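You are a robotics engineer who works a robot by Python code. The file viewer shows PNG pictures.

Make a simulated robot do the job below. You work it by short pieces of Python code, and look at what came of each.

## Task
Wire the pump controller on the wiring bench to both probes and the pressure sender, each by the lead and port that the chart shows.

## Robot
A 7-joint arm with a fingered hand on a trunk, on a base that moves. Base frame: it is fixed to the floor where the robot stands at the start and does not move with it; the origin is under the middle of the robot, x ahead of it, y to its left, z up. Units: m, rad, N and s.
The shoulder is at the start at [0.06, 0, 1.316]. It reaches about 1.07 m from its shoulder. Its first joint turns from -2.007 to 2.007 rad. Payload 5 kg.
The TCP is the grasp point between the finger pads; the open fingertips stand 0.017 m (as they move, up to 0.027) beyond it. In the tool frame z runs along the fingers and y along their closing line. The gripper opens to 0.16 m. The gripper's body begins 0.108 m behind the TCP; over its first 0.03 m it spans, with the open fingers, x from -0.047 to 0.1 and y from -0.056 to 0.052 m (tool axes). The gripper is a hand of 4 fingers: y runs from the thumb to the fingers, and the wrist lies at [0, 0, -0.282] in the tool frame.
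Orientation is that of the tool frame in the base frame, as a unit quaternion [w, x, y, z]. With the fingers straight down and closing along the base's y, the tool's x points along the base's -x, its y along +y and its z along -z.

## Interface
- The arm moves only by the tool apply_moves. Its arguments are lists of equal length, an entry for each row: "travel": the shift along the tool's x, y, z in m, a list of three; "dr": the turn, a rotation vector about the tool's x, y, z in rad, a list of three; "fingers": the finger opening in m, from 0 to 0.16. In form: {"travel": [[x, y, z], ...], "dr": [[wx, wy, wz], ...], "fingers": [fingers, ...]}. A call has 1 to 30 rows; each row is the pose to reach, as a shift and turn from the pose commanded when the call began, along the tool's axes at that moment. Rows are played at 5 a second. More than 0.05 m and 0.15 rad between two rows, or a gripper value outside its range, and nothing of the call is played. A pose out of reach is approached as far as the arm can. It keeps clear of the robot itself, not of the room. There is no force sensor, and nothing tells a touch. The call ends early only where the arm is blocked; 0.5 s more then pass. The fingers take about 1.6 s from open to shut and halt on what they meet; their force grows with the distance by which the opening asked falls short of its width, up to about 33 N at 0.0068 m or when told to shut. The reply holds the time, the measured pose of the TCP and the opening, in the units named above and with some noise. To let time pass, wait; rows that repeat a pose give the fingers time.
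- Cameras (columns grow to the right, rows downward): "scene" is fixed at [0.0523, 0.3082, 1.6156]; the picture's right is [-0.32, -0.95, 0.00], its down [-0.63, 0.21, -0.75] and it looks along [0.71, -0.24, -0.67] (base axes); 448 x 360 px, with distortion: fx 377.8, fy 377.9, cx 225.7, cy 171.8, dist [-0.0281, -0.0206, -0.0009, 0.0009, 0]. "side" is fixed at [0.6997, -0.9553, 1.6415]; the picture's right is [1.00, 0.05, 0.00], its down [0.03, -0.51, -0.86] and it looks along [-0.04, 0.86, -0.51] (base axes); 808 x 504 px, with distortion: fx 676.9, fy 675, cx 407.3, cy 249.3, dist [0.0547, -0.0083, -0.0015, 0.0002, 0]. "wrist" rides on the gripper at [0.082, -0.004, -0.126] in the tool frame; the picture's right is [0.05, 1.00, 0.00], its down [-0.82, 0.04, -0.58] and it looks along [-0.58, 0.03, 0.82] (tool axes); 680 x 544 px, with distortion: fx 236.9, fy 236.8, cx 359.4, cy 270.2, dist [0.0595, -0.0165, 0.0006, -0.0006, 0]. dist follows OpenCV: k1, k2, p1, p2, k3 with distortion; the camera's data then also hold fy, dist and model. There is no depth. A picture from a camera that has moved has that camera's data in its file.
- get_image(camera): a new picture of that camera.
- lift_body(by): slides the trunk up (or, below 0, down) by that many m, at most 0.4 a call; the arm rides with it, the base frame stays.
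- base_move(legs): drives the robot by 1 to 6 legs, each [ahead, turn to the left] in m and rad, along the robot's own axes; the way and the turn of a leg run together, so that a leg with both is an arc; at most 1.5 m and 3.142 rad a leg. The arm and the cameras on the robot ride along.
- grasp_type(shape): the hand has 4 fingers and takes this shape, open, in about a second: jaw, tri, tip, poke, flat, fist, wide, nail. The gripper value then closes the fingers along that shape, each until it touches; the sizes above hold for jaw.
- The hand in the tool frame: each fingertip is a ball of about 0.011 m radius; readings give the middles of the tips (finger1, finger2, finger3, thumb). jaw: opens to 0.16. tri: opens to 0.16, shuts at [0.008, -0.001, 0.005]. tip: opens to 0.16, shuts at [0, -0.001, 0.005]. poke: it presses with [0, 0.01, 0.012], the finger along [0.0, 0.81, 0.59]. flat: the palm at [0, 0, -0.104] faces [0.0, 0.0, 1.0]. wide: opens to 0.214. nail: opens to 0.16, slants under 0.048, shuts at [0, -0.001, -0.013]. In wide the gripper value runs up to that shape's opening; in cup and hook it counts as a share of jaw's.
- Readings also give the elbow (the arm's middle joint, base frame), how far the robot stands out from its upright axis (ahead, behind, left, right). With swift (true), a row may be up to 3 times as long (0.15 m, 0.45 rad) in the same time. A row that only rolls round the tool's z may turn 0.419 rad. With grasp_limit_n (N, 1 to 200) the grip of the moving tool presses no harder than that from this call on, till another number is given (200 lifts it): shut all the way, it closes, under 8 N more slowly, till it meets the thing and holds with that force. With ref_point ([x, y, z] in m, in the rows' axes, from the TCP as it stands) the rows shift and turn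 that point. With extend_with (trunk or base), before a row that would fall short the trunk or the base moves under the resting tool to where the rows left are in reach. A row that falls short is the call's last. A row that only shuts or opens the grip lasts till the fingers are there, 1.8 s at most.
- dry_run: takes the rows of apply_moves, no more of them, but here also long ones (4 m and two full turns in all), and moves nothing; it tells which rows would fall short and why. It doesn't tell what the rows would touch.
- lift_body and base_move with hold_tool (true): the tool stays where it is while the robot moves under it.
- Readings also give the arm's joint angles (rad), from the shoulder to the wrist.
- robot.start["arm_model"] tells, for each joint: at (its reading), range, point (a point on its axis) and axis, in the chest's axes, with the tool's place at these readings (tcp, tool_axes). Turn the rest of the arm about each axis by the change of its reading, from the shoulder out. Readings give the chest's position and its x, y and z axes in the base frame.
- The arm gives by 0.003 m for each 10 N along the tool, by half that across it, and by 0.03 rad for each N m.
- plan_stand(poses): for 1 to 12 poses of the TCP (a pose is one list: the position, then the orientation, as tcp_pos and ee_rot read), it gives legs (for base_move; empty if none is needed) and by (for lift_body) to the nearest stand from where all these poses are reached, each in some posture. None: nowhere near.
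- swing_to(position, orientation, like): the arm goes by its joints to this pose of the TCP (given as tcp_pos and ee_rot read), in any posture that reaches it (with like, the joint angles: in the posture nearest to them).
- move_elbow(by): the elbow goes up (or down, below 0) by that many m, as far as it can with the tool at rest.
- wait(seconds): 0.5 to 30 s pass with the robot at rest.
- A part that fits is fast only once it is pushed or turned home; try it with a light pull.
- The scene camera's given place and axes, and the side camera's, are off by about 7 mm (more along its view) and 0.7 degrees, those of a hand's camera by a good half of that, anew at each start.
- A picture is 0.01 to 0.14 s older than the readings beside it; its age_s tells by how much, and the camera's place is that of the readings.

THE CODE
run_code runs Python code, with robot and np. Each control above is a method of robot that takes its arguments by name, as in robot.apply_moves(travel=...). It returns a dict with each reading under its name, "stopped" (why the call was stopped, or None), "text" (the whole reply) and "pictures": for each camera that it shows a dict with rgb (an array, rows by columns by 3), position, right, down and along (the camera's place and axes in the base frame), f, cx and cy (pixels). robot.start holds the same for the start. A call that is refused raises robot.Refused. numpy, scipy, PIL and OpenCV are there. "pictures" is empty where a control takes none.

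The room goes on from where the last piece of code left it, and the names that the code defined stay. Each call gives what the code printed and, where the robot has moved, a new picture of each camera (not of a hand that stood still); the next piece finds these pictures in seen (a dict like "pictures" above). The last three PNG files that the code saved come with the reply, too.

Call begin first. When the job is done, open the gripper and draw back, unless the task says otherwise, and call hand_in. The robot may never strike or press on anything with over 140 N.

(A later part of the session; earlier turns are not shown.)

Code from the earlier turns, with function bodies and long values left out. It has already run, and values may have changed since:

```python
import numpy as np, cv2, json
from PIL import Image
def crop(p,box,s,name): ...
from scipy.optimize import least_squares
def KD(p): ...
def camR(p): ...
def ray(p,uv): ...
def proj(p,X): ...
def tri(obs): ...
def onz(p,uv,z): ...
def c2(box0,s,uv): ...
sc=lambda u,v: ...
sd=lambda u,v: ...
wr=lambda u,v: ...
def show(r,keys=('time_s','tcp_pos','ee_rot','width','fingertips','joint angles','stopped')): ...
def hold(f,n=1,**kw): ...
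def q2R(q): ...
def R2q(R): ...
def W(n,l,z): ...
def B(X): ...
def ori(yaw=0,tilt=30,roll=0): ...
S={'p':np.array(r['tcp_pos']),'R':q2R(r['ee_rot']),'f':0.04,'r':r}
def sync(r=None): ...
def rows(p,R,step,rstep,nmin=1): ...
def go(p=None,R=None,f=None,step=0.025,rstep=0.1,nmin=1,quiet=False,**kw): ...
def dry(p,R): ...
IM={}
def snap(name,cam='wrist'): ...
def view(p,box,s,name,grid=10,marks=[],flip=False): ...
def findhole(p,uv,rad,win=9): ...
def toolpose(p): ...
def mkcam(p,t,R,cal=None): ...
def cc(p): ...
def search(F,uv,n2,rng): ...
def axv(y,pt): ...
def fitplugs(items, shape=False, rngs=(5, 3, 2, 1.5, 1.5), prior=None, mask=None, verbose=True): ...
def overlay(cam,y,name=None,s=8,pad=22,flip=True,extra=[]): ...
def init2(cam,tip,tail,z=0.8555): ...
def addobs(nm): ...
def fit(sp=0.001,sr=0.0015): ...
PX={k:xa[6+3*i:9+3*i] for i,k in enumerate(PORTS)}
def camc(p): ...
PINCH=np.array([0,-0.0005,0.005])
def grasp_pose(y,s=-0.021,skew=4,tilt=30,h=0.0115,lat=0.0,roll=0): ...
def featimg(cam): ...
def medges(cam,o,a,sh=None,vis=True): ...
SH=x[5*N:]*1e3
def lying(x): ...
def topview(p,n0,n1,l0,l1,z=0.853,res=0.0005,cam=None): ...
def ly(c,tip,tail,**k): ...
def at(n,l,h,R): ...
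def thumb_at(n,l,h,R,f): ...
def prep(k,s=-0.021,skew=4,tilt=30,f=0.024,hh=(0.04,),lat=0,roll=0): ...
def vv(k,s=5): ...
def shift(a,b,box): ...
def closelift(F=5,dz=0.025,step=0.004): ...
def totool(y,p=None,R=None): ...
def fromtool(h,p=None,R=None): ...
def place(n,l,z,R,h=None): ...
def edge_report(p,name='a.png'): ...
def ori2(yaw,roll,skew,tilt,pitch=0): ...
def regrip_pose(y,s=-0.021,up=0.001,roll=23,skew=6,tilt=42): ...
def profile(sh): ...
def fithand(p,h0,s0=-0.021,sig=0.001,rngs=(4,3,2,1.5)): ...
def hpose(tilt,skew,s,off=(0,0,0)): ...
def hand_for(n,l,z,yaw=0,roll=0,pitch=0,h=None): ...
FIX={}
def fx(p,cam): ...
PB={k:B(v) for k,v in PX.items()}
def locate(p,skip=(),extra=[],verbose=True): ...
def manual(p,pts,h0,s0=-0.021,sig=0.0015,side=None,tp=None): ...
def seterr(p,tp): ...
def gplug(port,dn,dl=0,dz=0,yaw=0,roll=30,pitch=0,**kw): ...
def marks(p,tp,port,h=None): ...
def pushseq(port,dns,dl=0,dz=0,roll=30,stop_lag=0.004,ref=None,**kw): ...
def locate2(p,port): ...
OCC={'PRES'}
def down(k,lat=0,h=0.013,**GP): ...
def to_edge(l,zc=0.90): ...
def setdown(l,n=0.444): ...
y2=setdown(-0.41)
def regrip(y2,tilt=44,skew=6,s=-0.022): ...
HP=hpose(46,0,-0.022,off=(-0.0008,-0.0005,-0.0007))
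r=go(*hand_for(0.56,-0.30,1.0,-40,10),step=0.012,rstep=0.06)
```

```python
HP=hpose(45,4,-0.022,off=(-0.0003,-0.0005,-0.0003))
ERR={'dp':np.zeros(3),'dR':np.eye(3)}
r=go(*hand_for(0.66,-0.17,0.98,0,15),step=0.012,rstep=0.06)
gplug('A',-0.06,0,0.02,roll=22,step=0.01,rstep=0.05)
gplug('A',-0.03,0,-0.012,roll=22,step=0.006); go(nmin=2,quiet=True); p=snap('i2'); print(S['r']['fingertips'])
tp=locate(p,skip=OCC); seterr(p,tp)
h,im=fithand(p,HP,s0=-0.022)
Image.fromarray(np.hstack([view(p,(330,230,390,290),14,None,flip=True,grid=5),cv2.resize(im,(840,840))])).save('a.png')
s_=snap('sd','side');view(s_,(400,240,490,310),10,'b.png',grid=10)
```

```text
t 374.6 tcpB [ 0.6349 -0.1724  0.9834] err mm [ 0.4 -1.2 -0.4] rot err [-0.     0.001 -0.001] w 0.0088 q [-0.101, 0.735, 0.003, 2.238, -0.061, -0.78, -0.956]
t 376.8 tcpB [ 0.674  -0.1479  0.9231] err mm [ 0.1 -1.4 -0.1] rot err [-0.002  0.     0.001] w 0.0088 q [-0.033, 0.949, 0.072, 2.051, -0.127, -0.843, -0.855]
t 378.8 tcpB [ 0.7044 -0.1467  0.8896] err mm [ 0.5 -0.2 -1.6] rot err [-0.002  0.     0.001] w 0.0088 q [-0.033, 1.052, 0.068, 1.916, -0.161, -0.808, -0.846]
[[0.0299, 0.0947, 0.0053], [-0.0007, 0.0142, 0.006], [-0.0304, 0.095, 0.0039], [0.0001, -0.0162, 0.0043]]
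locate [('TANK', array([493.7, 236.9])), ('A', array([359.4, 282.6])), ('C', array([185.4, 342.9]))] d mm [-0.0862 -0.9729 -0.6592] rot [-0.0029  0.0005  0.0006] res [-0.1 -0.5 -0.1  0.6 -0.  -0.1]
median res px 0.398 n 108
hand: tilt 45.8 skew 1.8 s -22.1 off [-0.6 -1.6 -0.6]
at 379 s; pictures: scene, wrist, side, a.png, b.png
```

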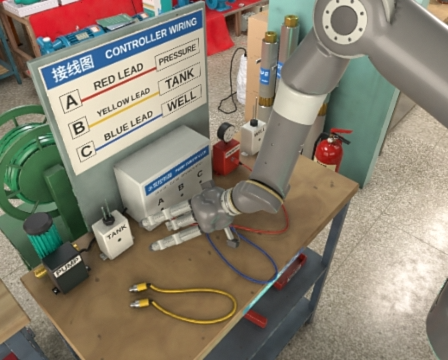

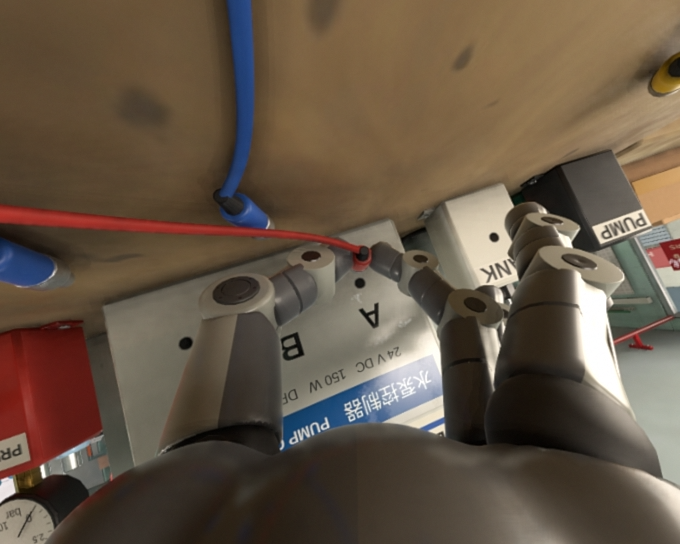

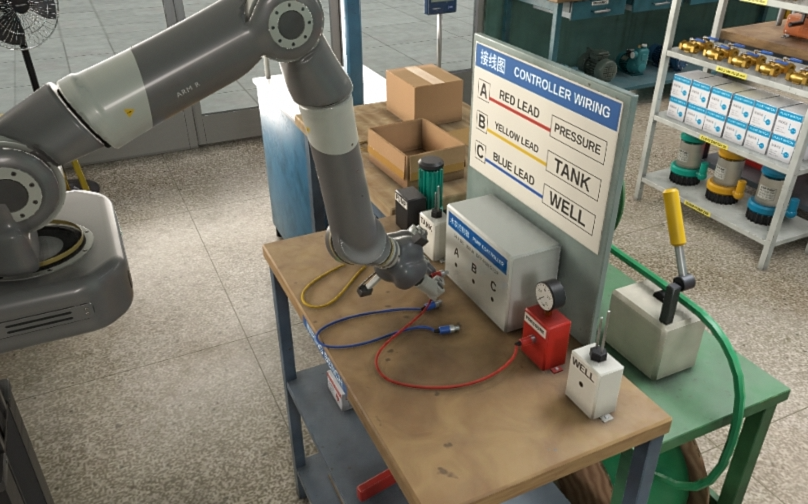

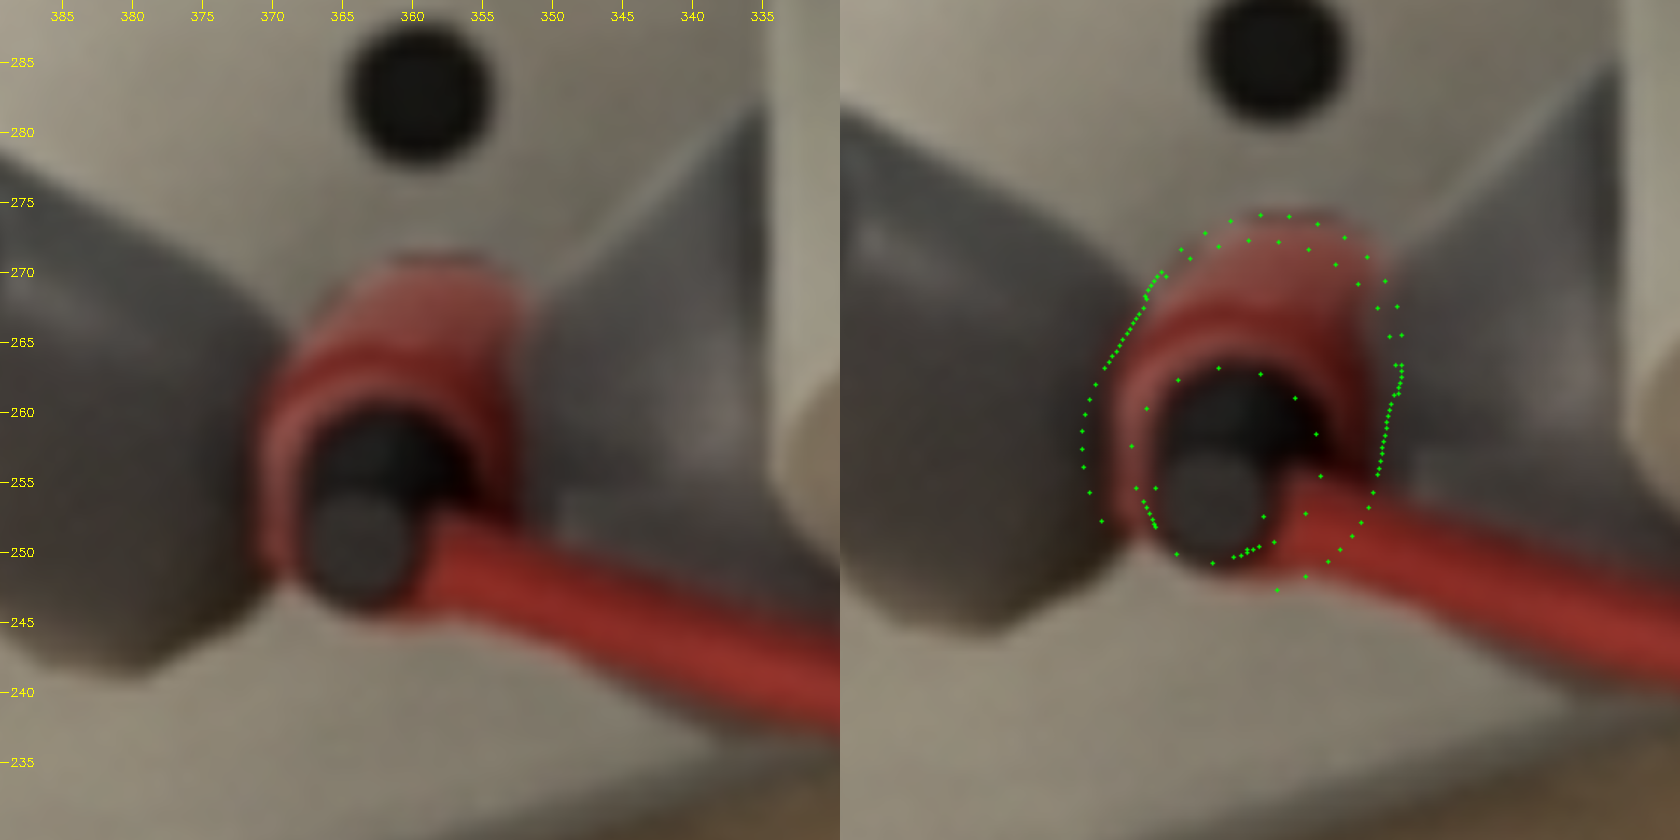

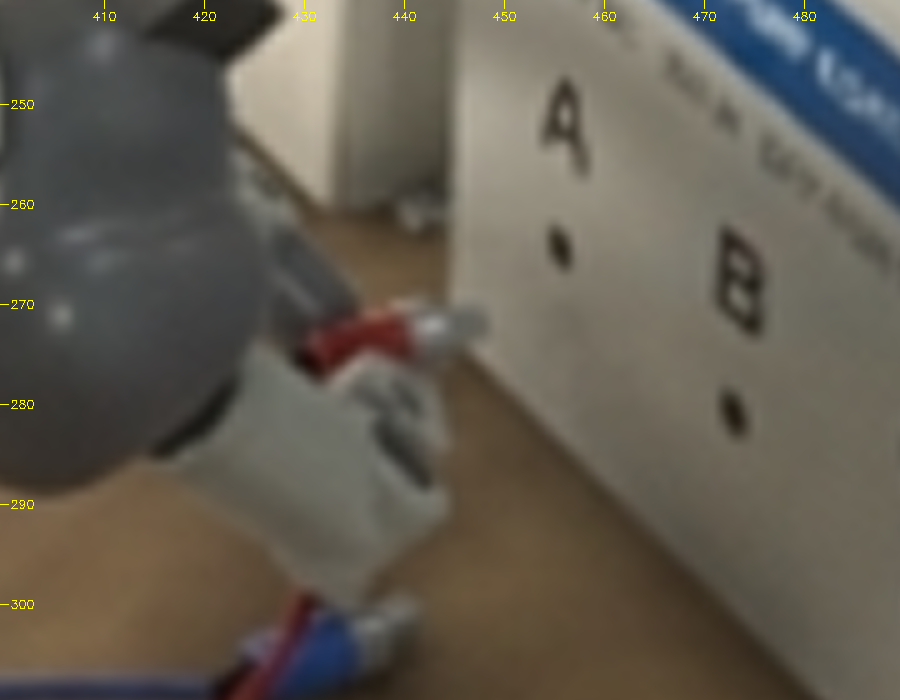

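```python
p=IM['i2']; sd=IM['sd']
hs=findhole(sd,np.array([455.6,264.5]),3.0,4); print(hs, proj(FIX['side'],PX['A']))
view(p,(325,225,400,300),9,'a.png',flip=True,grid=5)
view(sd,(420,240,480,290),12,'b.png',grid=5);
```

```text
(array([455.5626, 264.4662]), np.float32(1.5238464), np.float32(0.14210257)) [455.7887 264.2513]
at 379 s; pictures: a.png, b.png
```

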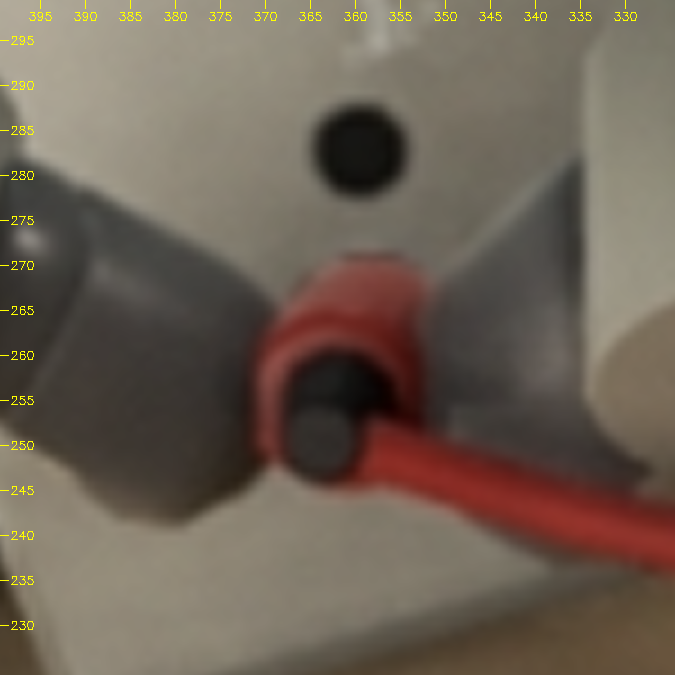

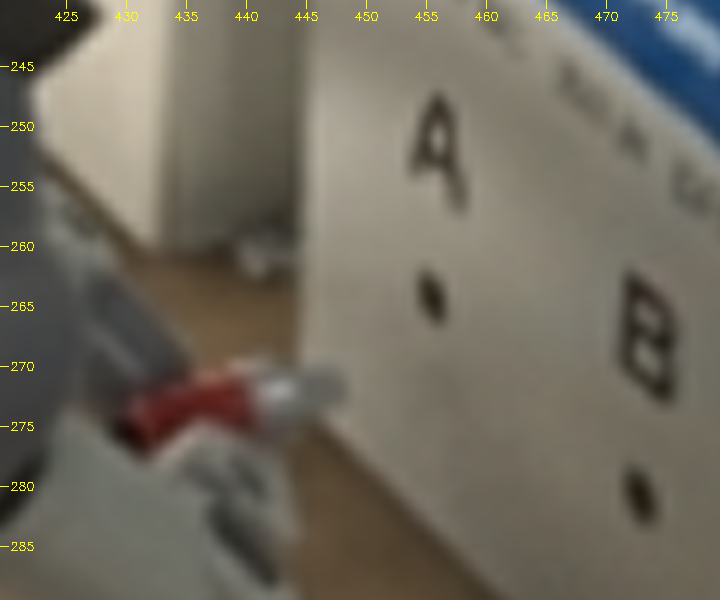

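```python
dS=hs[0]-proj(FIX['side'],PX['A'])
p=IM['i2']
pts=[(0,(358.0,261.7),.5),(-0.0285,(361.6,254.2),.4),(-0.0375,(363.7,250.6),.6)]
HP2,y=manual(p,pts,HP,s0=-0.022,side=(FIX['side'],[(-0.004,np.array([442.6,272.3])-dS,0.6),(0.011,np.array([448.3,271.8])-dS,0.6)]),tp=tp)
print(np.degrees(y[3:]))
c=mkcam(p,*tp); c['rgb']=p['rgb']
overlay(c,y,'a.png');
print(SH)
```

```text
res [-0.1  0.5  0.6 -0.4 -0.5  0.5 -1.2  1.7 -0.2 -0.2 -1.7] 
plug [ 0.7319 -0.1445  0.8863  0.0227 -0.0139] hand: tilt 46.2 skew 3.1 s -24.5 off [-0.7 -1.  -0.8]
[ 1.298  -0.7943]
[11.1294  3.803   2.1323  8.4856  7.1282 28.3255  6.844   2.3318 37.5     4.25    2.4   ]
at 379 s; pictures: a.png
```

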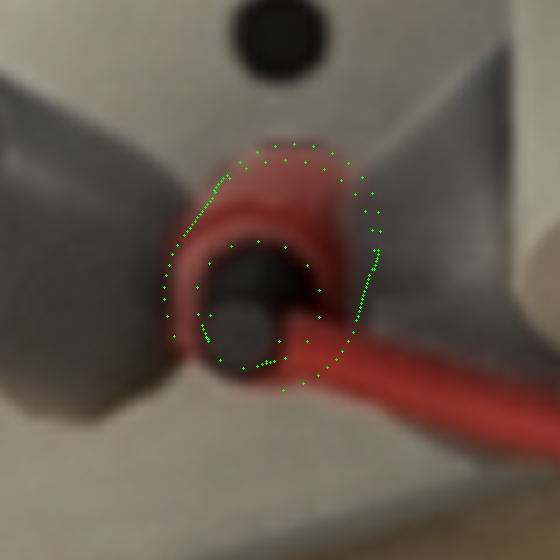

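```python
HP=HP2
r=gplug('A',-0.018,0,-0.012,roll=22,step=0.004)
print({k:(B(np.array(v))) for k,v in r['fingertips'].items()} if isinstance(r['fingertips'],dict) else r['fingertips'])
p=snap('i3'); tp=locate(p,skip=OCC); seterr(p,tp)
print(marks(p,tp,'A'))
sd=robot.get_image(camera='side')['pictures']['side']; IM['sd2']=sd
a=view(p,(325,225,400,300),8,None,flip=True,grid=5,marks=marks(p,tp,'A'))
y=fromtool(HP,*tp); print(y)
b=view(sd,(420,240,470,290),12,None,grid=5,marks=[proj(FIX['side'],W(*y[:3])+s*axv(*y[3:]))+dS for s in (0.011,0,-0.0285)])
Image.fromarray(np.hstack([a,b])).save('a.png')
```

```text
t 380.3 tcpB [ 0.7135 -0.146   0.891 ] err mm [ 0.1  0.2 -1.2] rot err [-0.004 -0.001  0.005] w 0.0088 q [-0.045, 1.061, 0.065, 1.897, -0.122, -0.813, -0.852]
[[0.0299, 0.0947, 0.0053], [-0.0007, 0.0142, 0.006], [-0.0304, 0.095, 0.0039], [0.0001, -0.0162, 0.0043]]
locate [('A', array([360.3, 279.7])), ('C', array([179.7, 342.7]))] d mm [ 0.2689 -0.3314 -0.8059] rot [-0.0031  0.0005  0.0004] res [-0.2 -0.3  0.1  0.2]
[array([360.2557, 279.6555]), array([356.7301, 264.3689]), array([357.9274, 261.94  ]), array([361.8239, 254.034 ]), array([363.3724, 250.8917])]
[ 0.7418 -0.1442  0.8875 -0.0002 -0.    ]
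at 380 s; pictures: scene, wrist, side, a.png
```

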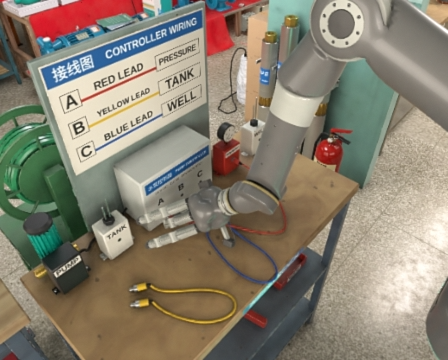

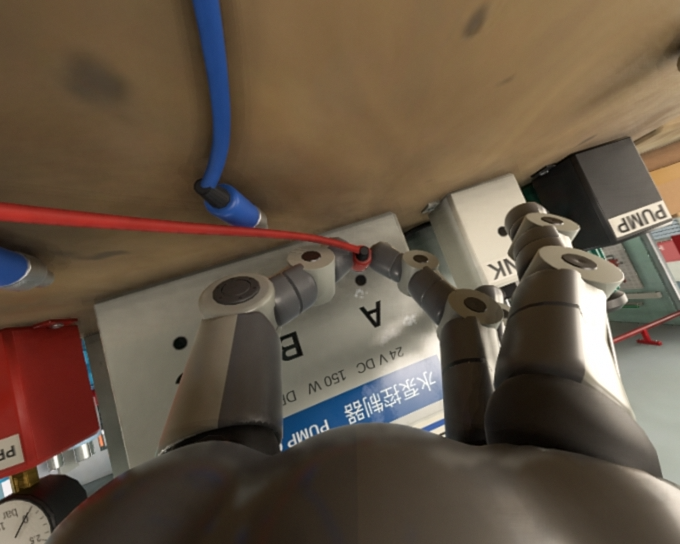

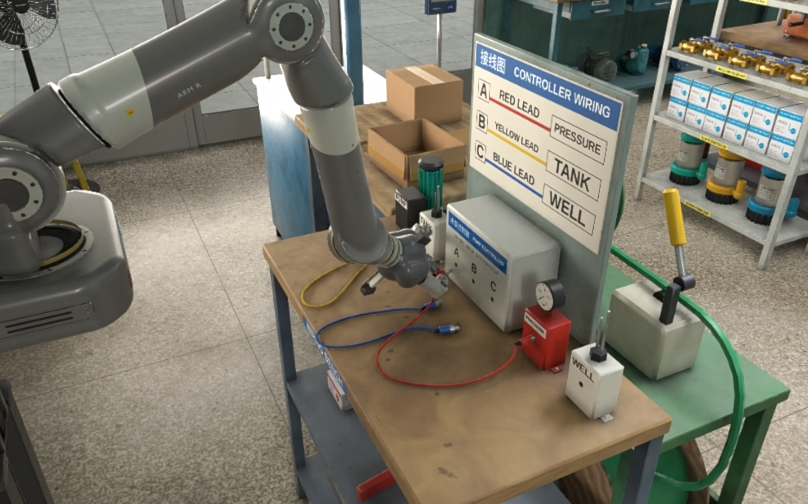

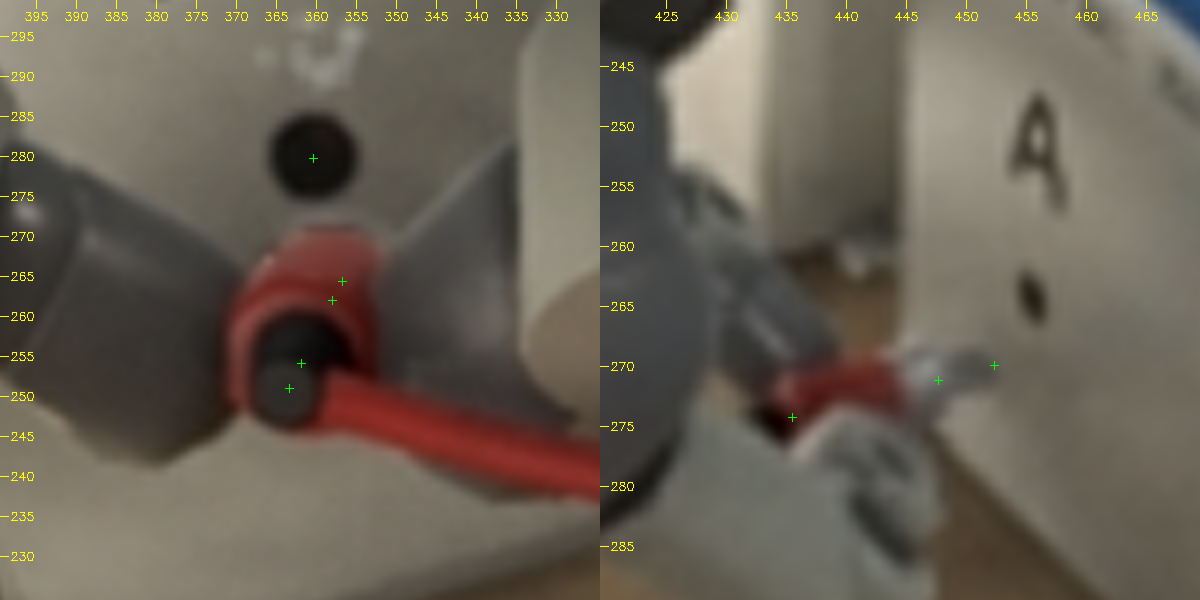

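```python
def tipsB(pp,RR,r=None):
    r=r or S['r']
    return np.array([B(pp+RR@np.array(t)) for t in r['fingertips']])
for ro in (15,22,30):
    print(ro); print(tipsB(*hand_for(*PB['A'],0,ro)))
r=gplug('A',-0.016,0,0,roll=22,step=0.004)
p=snap('i4'); tp2=locate2(p,'A')
print(marks(p,tp2,'A'),fromtool(HP,*tp2)[:3]-PB['A'])
sd=robot.get_image(camera='side')['pictures']['side']; IM['sd3']=sd
a=view(p,(325,225,400,300),8,None,flip=True,grid=5,marks=marks(p,tp2,'A'))
y=fromtool(HP,*tp2); print(y)
b=view(sd,(420,240,470,290),12,None,grid=5,marks=[proj(FIX['side'],W(*y[:3])+s*axv(*y[3:]))+dS for s in (0.011,0,-0.0285)])
Image.fromarray(np.hstack([a,b])).save('a.png')
```

```text
15
[[ 0.7093 -0.0497  0.9037]
 [ 0.7354 -0.1318  0.904 ]
 [ 0.75   -0.0588  0.9473]
 [ 0.7352 -0.1614  0.8967]]
22
[[ 0.7093 -0.0509  0.9152]
 [ 0.7354 -0.1324  0.9056]
 [ 0.75   -0.0653  0.9574]
 [ 0.7352 -0.1609  0.8947]]
30
[[ 0.7093 -0.054   0.9282]
 [ 0.7354 -0.1334  0.9073]
 [ 0.75   -0.0741  0.9679]
 [ 0.7352 -0.1601  0.8925]]
t 381.3 tcpB [ 0.7153 -0.1485  0.9037] err mm [ 0.2 -1.6 -0.7] rot err [-0.005 -0.     0.002] w 0.0088 q [-0.044, 1.033, 0.065, 1.908, -0.134, -0.794, -0.846]
[array([356.2247, 265.2211]), array([356.7301, 264.3689]), array([357.9274, 261.94  ]), array([361.8239, 254.034 ]), array([363.3724, 250.8917])] [-0.0168 -0.0002  0.0002]
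[ 0.7426 -0.145   0.8999 -0.0002  0.0002]
at 381 s; pictures: scene, wrist, side, a.png
```

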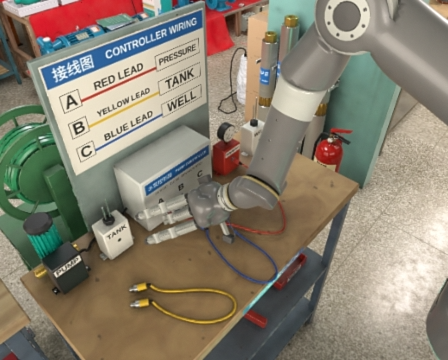

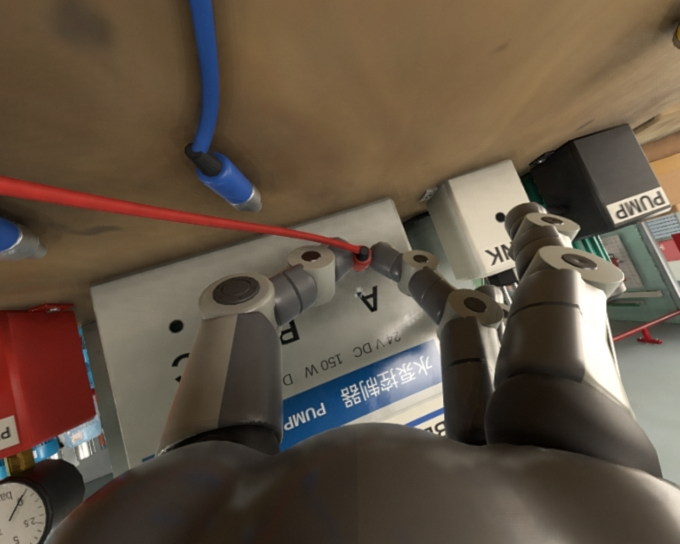

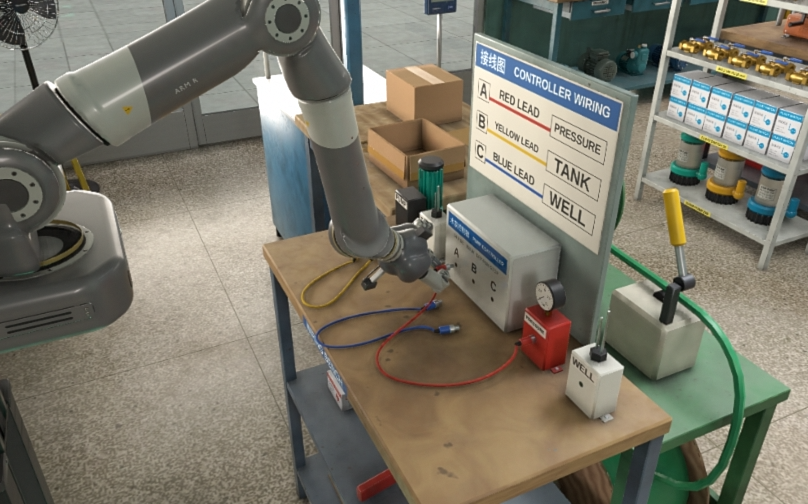

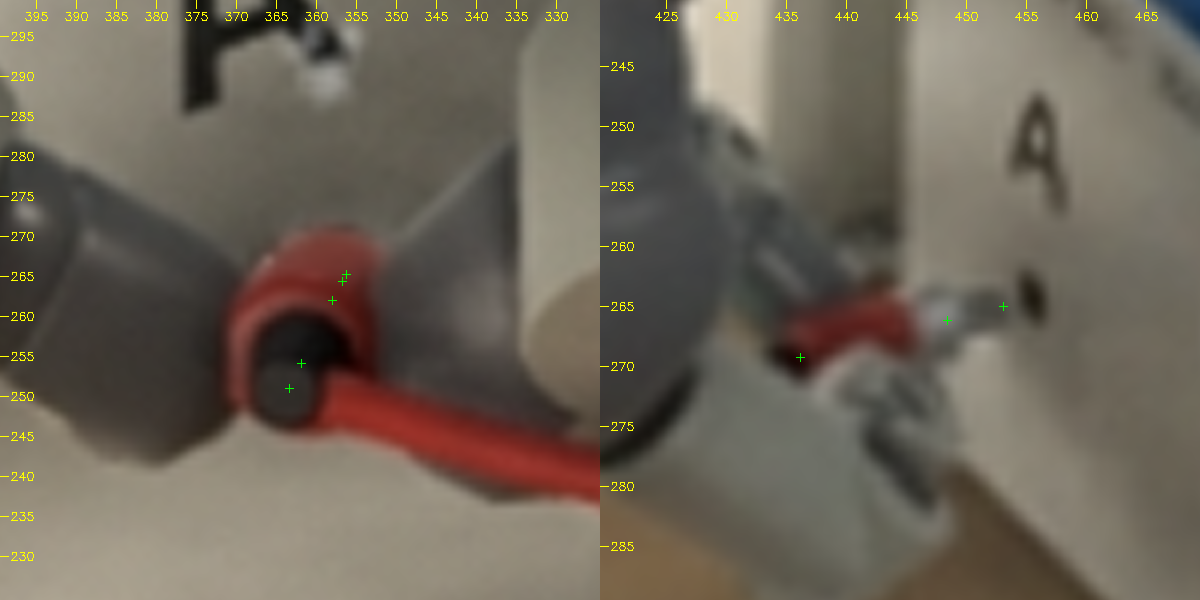

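```python
def sideview(box=(420,240,470,290),s=8):
    sd=robot.get_image(camera='side')['pictures']['side']; IM['sd']=sd
    return view(sd,box,s,None,grid=0)
ims=pushseq('A',[-0.012,-0.009,-0.006,-0.003],roll=22,ref=IM['i4'],stop_lag=0.0045)
sv=sideview()
Image.fromarray(np.hstack([cv2.resize(i,(300,330)) for i in ims]+[cv2.resize(sv,(330,330))])).save('a.png')
```

```text
cmd -12.0 shoulder mm [-13.5  -0.2   0. ] ang [-0.  0.] meas err [ 1.3 -1.2 -0.9] w 0.0088 inhand px [-0. -0.]
cmd -9.0 shoulder mm [-10.3  -0.2   0.4] ang [-0.  0.] meas err [ 0.5 -0.7 -1.5] w 0.0088 inhand px [ 0. -0.]
cmd -6.0 shoulder mm [-8.5 -0.3 -0. ] ang [-0. -0.] meas err [-0.8 -0.5 -1.4] w 0.0089 inhand px [ 0.3 -0.1]
cmd -3.0 shoulder mm [-7.4 -0.4 -0.2] ang [-0. -0.] meas err [-3.4 -0.4 -1.5] w 0.0091 inhand px [ 0.6 -0.1]
at 384 s; pictures: scene, wrist, side, a.png
```

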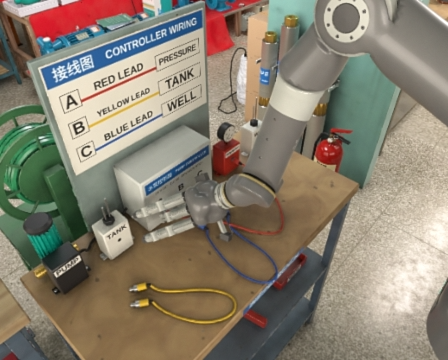

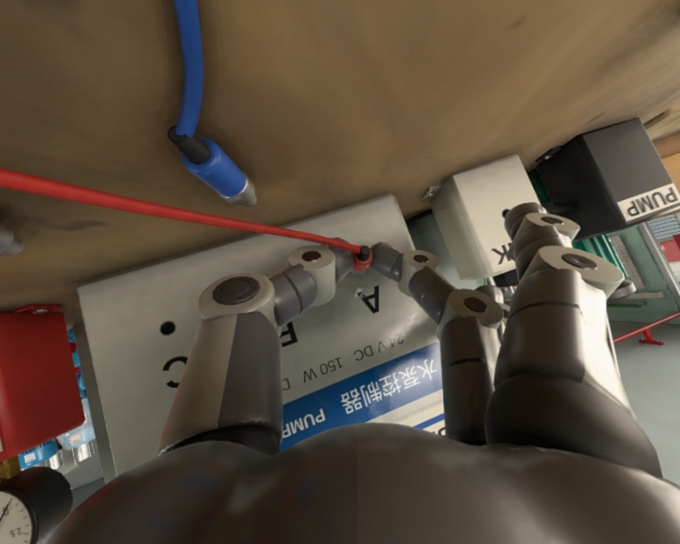

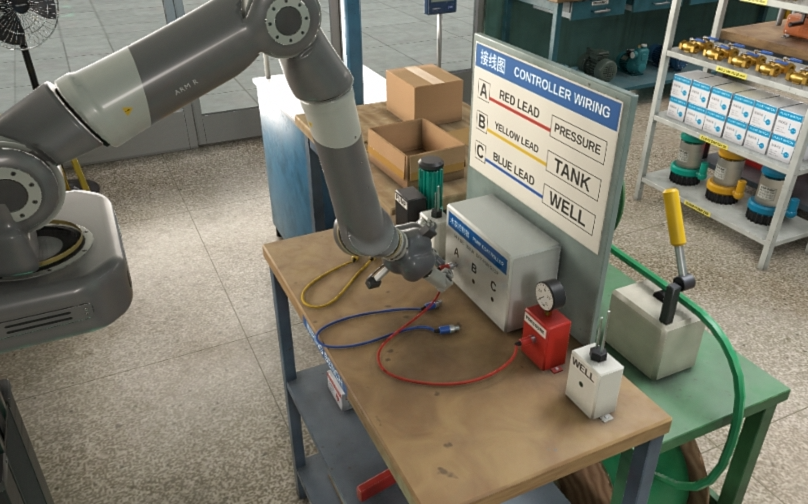

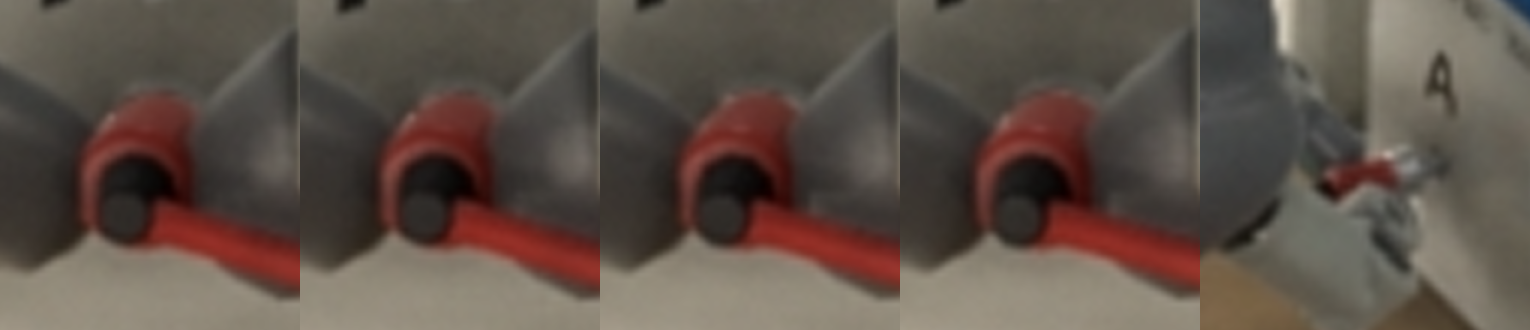

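```python
ims=pushseq('A',[-0.001,0.001,0.003,0.005,0.007],roll=22,ref=IM['i4'],stop_lag=0.0075)
sv=sideview()
Image.fromarray(np.hstack([cv2.resize(i,(250,275)) for i in ims]+[cv2.resize(sv,(275,275))])).save('a.png')
```

```text
cmd -1.0 shoulder mm [-6.6 -0.4 -0.7] ang [-0.1 -0. ] meas err [-5.9 -0.3 -1.6] w 0.0092 inhand px [ 1.  -0.3]
cmd 1.0 shoulder mm [-6.  -0.6 -0.6] ang [-0.1 -0. ] meas err [-7.8 -0.2 -1.7] w 0.0092 inhand px [ 1.  -0.3]
cmd 3.0 shoulder mm [-5.5 -0.7 -0.8] ang [-0.1 -0. ] meas err [-9.4 -0.4 -1.7] w 0.0095 inhand px [ 1.6 -0.2]
at 385 s; pictures: scene, wrist, side, a.png
```

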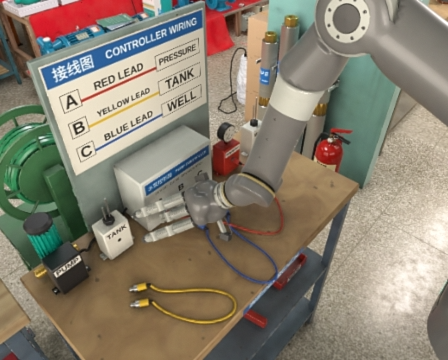

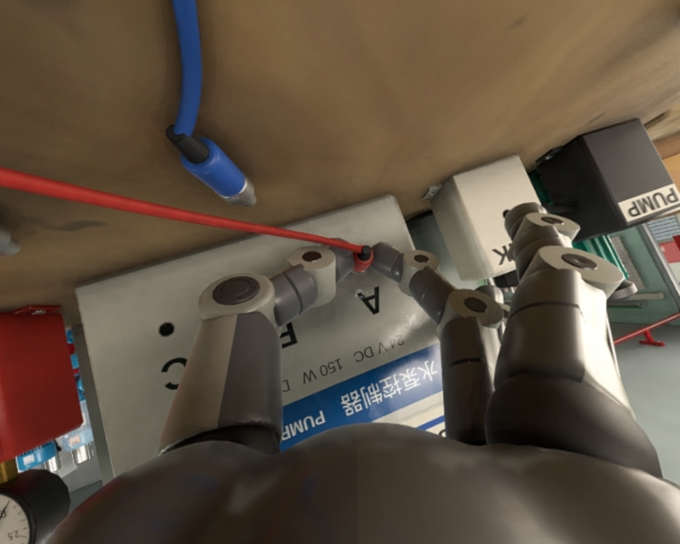

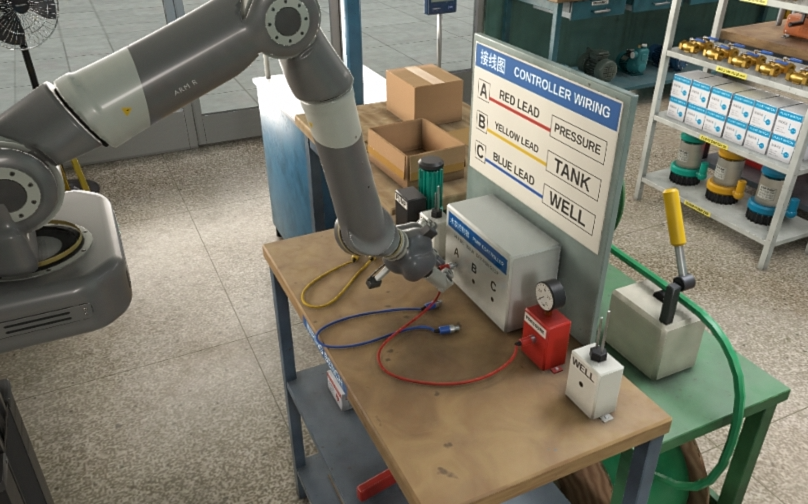

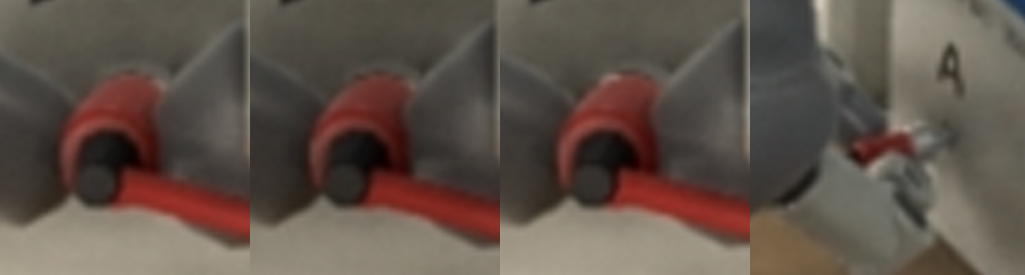

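```python
IM['stuck']=IM['seq'][-1]; IM['sdstuck']=IM['sd']
r=gplug('A',-0.008,0,0,roll=22,step=0.003)
p=snap('i5'); tp2=locate2(p,'A'); print(fromtool(HP,*tp2)[:3]-PB['A'], shift(IM['i4'],p,(350,240,373,262)))
sd=robot.get_image(camera='side')['pictures']['side']
a=view(p,(335,232,385,287),10,None,flip=True,grid=5,marks=marks(p,tp2,'A'))
a0=view(IM['stuck'],(335,232,385,287),10,None,flip=True,grid=5)
b=view(sd,(432,250,467,280),16,None,grid=5);b0=view(IM['sdstuck'],(432,250,467,280),16,None,grid=5);b1=view(IM['sd3'],(432,250,467,280),16,None,grid=5)
Image.fromarray(np.hstack([a0,a])).save('a.png');Image.fromarray(np.hstack([b1,b0,b])).save('b.png')
```

```text
t 386.0 tcpB [ 0.723  -0.1482  0.9029] err mm [-0.1 -1.3 -1.5] rot err [-0.005 -0.     0.002] w 0.0091 q [-0.042, 1.038, 0.065, 1.885, -0.15, -0.775, -0.841]
[-0.0099 -0.0003  0.0003] [ 0.9896 -0.1276]
at 386 s; pictures: scene, wrist, side, a.png, b.png
```

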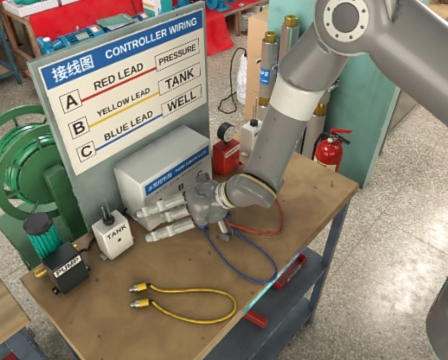

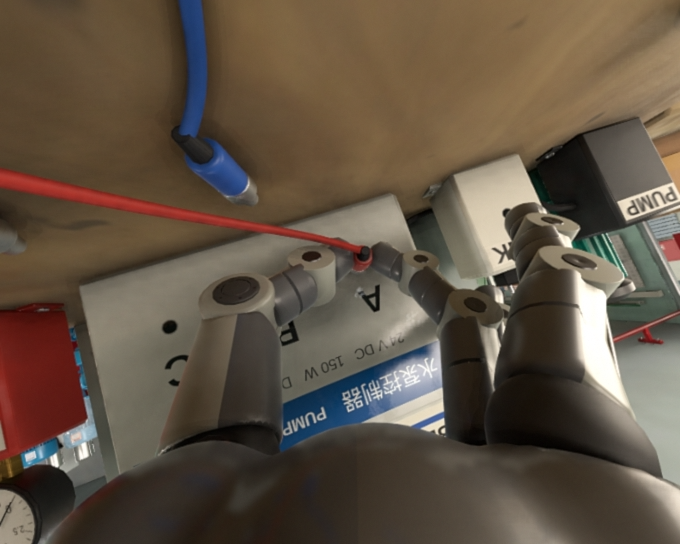

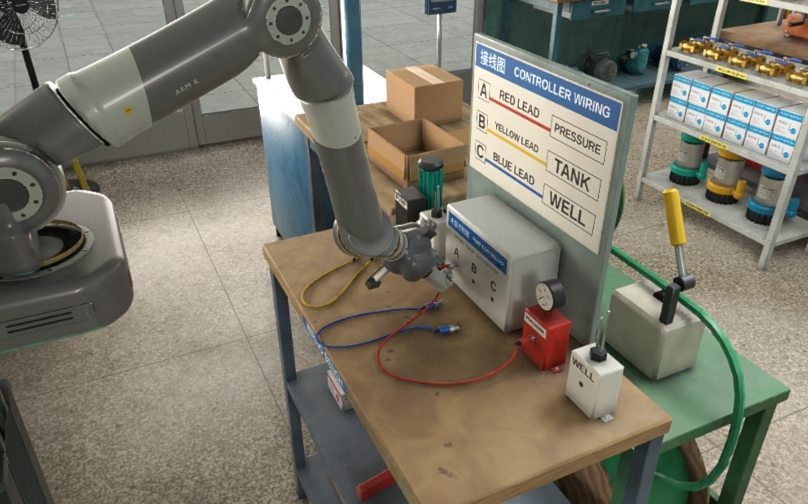

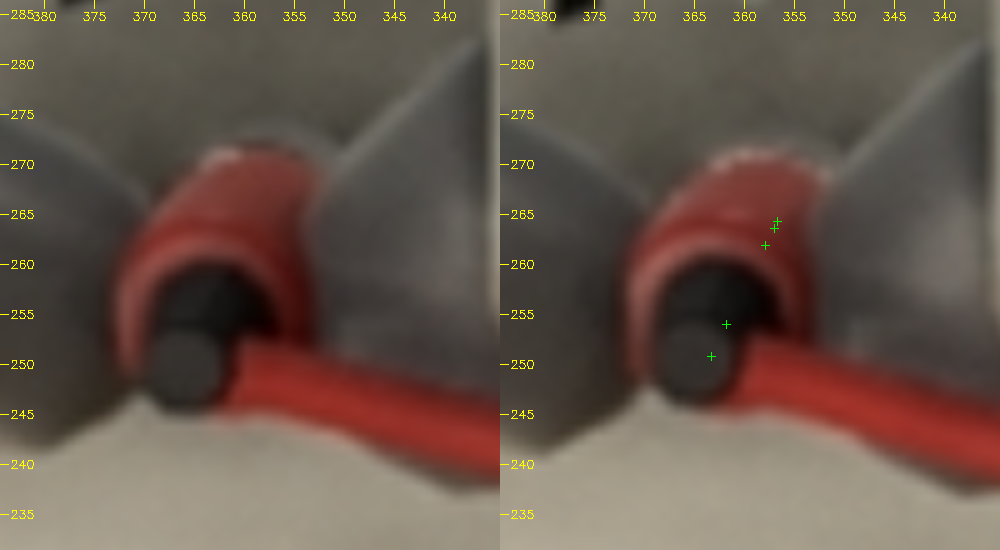

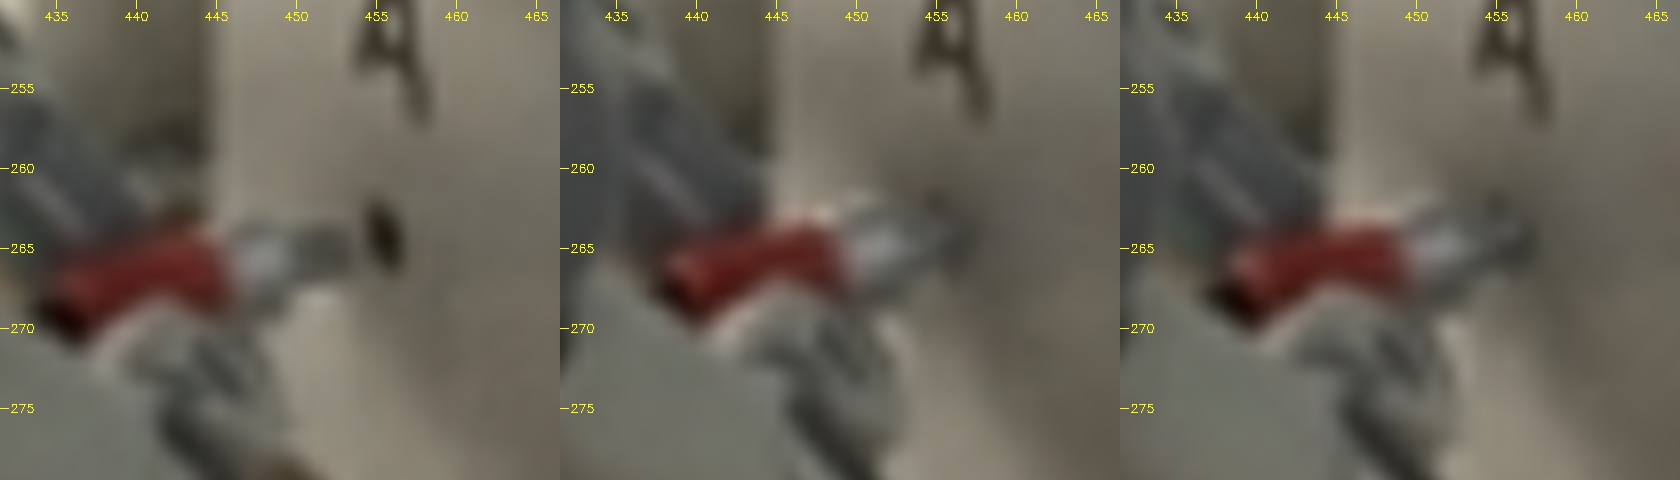

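```python
r=gplug('A',-0.02,0,0,roll=22,step=0.003)
r=gplug('A',-0.02,0,-0.006,roll=22,step=0.003); p1=snap('j1')
r=gplug('A',-0.03,-0.01,0.083,roll=22,step=0.01)
ps=[snap('j2') for i in range(4)]
p=dict(ps[0]); p['rgb']=np.mean([q['rgb'].astype(float) for q in ps],0).round().astype(np.uint8); IM['j2']=p
a=view(p,(340,238,380,280),16,None,flip=True,grid=5)
a0=view(p1,(340,238,380,280),16,None,flip=True,grid=5)
Image.fromarray(np.hstack([a0,a])).save('a.png')
```

```text
t 387.1 tcpB [ 0.7117 -0.1483  0.9034] err mm [ 0.7 -1.5 -1. ] rot err [-0.005 -0.     0.002] w 0.0091 q [-0.045, 1.03, 0.063, 1.922, -0.127, -0.808, -0.846]
t 387.8 tcpB [ 0.7119 -0.1479  0.8982] err mm [ 0.8 -1.  -0.2] rot err [-0.005 -0.     0.002] w 0.0091 q [-0.045, 1.044, 0.063, 1.913, -0.124, -0.813, -0.846]
t 390.2 tcpB [ 0.7001 -0.1585  0.9867] err mm [-1.  -1.6 -0.7] rot err [-0.005 -0.     0.002] w 0.0091 q [-0.002, 0.815, 0.091, 2.049, -0.202, -0.705, -0.836]
at 390 s; pictures: scene, wrist, side, a.png
```

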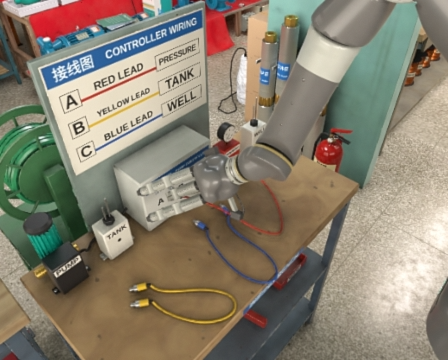

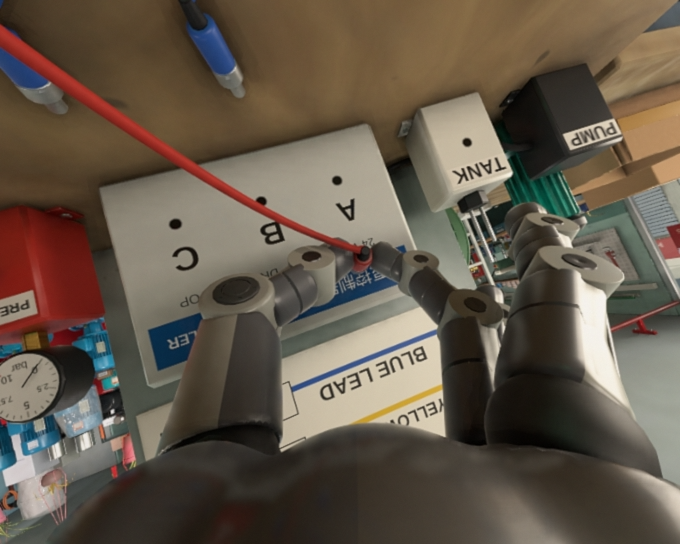

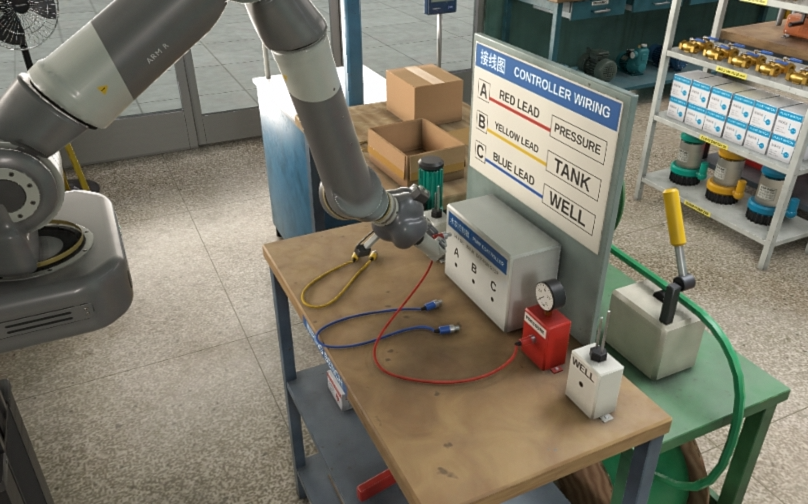

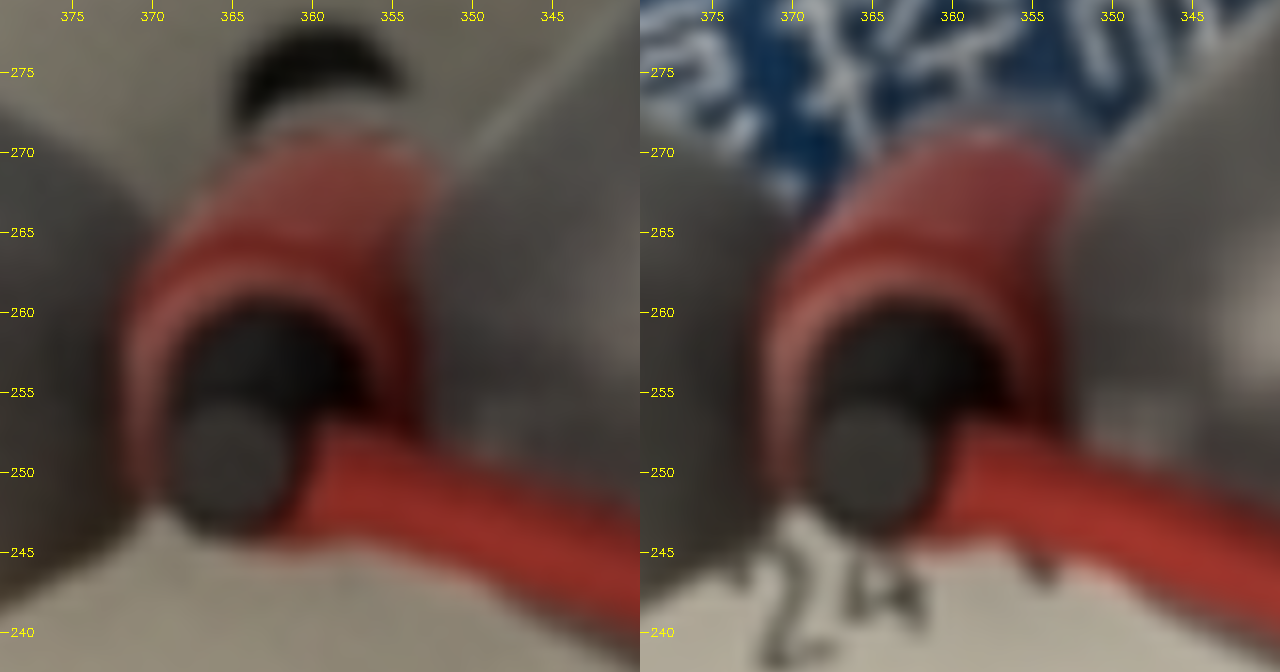

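```python
def circ(c,o,a,s,r,N=180):
    e1=np.cross(a,[0,0,1.]); e1/=np.linalg.norm(e1); e2=np.cross(a,e1); th=np.linspace(0,2*np.pi,N,endpoint=False)
    X=o+s*a+r*(np.cos(th)[:,None]*e1+np.sin(th)[:,None]*e2)
    q=(X-c['position'])@camR(c); xn=q[:,0]/q[:,2]; yn=q[:,1]/q[:,2]; r2=xn*xn+yn*yn; k1,k2,p1,p2,_=c['dist']; g=1+k1*r2+k2*r2*r2
    return np.c_[(xn*g+2*p1*xn*yn+p2*(r2+2*xn*xn))*c['f']+c['cx'],(yn*g+p1*(r2+2*yn*yn)+2*p2*xn*yn)*c['fy']+c['cy']]
def cdist(uv,pt):
    c0=uv.mean(0); d=uv-c0; an=np.arctan2(d[:,1],d[:,0]); rr=np.hypot(*d.T); o=np.argsort(an)
    e=np.array(pt)-c0; return np.hypot(*e)-np.interp(np.arctan2(e[1],e[0]),an[o],rr[o],period=2*np.pi)
RINGS={'col':(-0.0005,0.00713),'red':(-0.0085,0.00684),'rear':(-0.0275,0.00684),'rel':(-0.0285,0.0037),'tail':(-0.0375,0.0021)}
def ringview(p,h,box=(340,238,380,280),s=16,tp=None,extra=[]):
    t,R=tp or (p['cp'],p['cR']); c=mkcam(p,t,R); o=t+R@h[0]; a=R@h[1]
    im=view(p,box,s,None,grid=0)
    for k,(ss,r) in list(RINGS.items())+[('pin',(0.011,0.0038))]:
        for u in circ(c,o,a,ss,r,40): cv2.circle(im,(int((u[0]-box[0])*s+(s-1)/2+.5),int((u[1]-box[1])*s+(s-1)/2+.5)),1,(0,255,0) if k!='pin' else (255,0,255),-1)
    for u in extra: cv2.circle(im,(int((u[0]-box[0])*s+(s-1)/2+.5),int((u[1]-box[1])*s+(s-1)/2+.5)),2,(0,255,255),-1)
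    return np.ascontiguousarray(im[::-1,::-1])
def circfit(p,h0,arcs,cents,s0=-0.024,sig=0.001):
    t,R=p['cp'],p['cR']; c=mkcam(p,t,R); y0=fromtool(h0,t,R); Xp=t+R@PINCH
    def res(x):
        o=W(*x[:3]);a=axv(*x[3:]); e=[]
        for k,pts in arcs.items():
            uv=circ(c,o,a,*RINGS[k]); e+=[cdist(uv,q)/0.4 for q in pts]
        for k,q in cents.items(): e+=list((proj(c,o+RINGS[k][0]*a)-np.array(q))/0.25)
        return np.r_[e,((Xp-o)@a-s0)/sig]
    s=least_squares(res,y0,x_scale=[1e-3]*3+[.05]*2,diff_step=None); y=s.x; h=totool(y,t,R); d=PINCH-h[0]; ss=d@h[1]
    print('res',s.fun.round(1),'\nplug',y,np.degrees(y[3:]),'hand: tilt',round(np.degrees(np.arctan2(h[1][2],-h[1][0])),1),'skew',round(np.degrees(-np.arcsin(h[1][1])),1),'s',round(ss*1e3,1),'off',np.round((d-ss*h[1])*1e3,1))
    return h
p=IM['j2']
arcs={'col':[(364,270.6),(362.5,272),(360,273),(357.5,273.3),(355,273.2),(352.5,272.3),(351,271)],'red':[(365,268),(362,270.3),(358.3,271.3),(355,270.7),(352,268.7)]}
h3=circfit(p,HP,arcs,{'rel':(362.8,254.5),'tail':(365.2,250.6)},s0=-0.0235)
Image.fromarray(np.hstack([ringview(IM['j1'],h3),ringview(p,h3)])).save('a.png')
print(fromtool(HP,p['cp'],p['cR']))
```

```text
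res [ 0.4  0.5 -0.1 -0.5 -0.2 -0.1 -0.7 -0.9 -0.3  0.6  0.8  0.4 -0.1  0.  -0.1  0.1  0. ] 
plug [ 0.7282 -0.1561  0.9851 -0.0681  0.0329] [-3.9007  1.8846] hand: tilt 43.0 skew 6.0 s -23.5 off [-0.1 -1.3 -0.3]
[ 0.7292 -0.1545  0.9835 -0.0004  0.0005]
at 390 s; pictures: a.png
```

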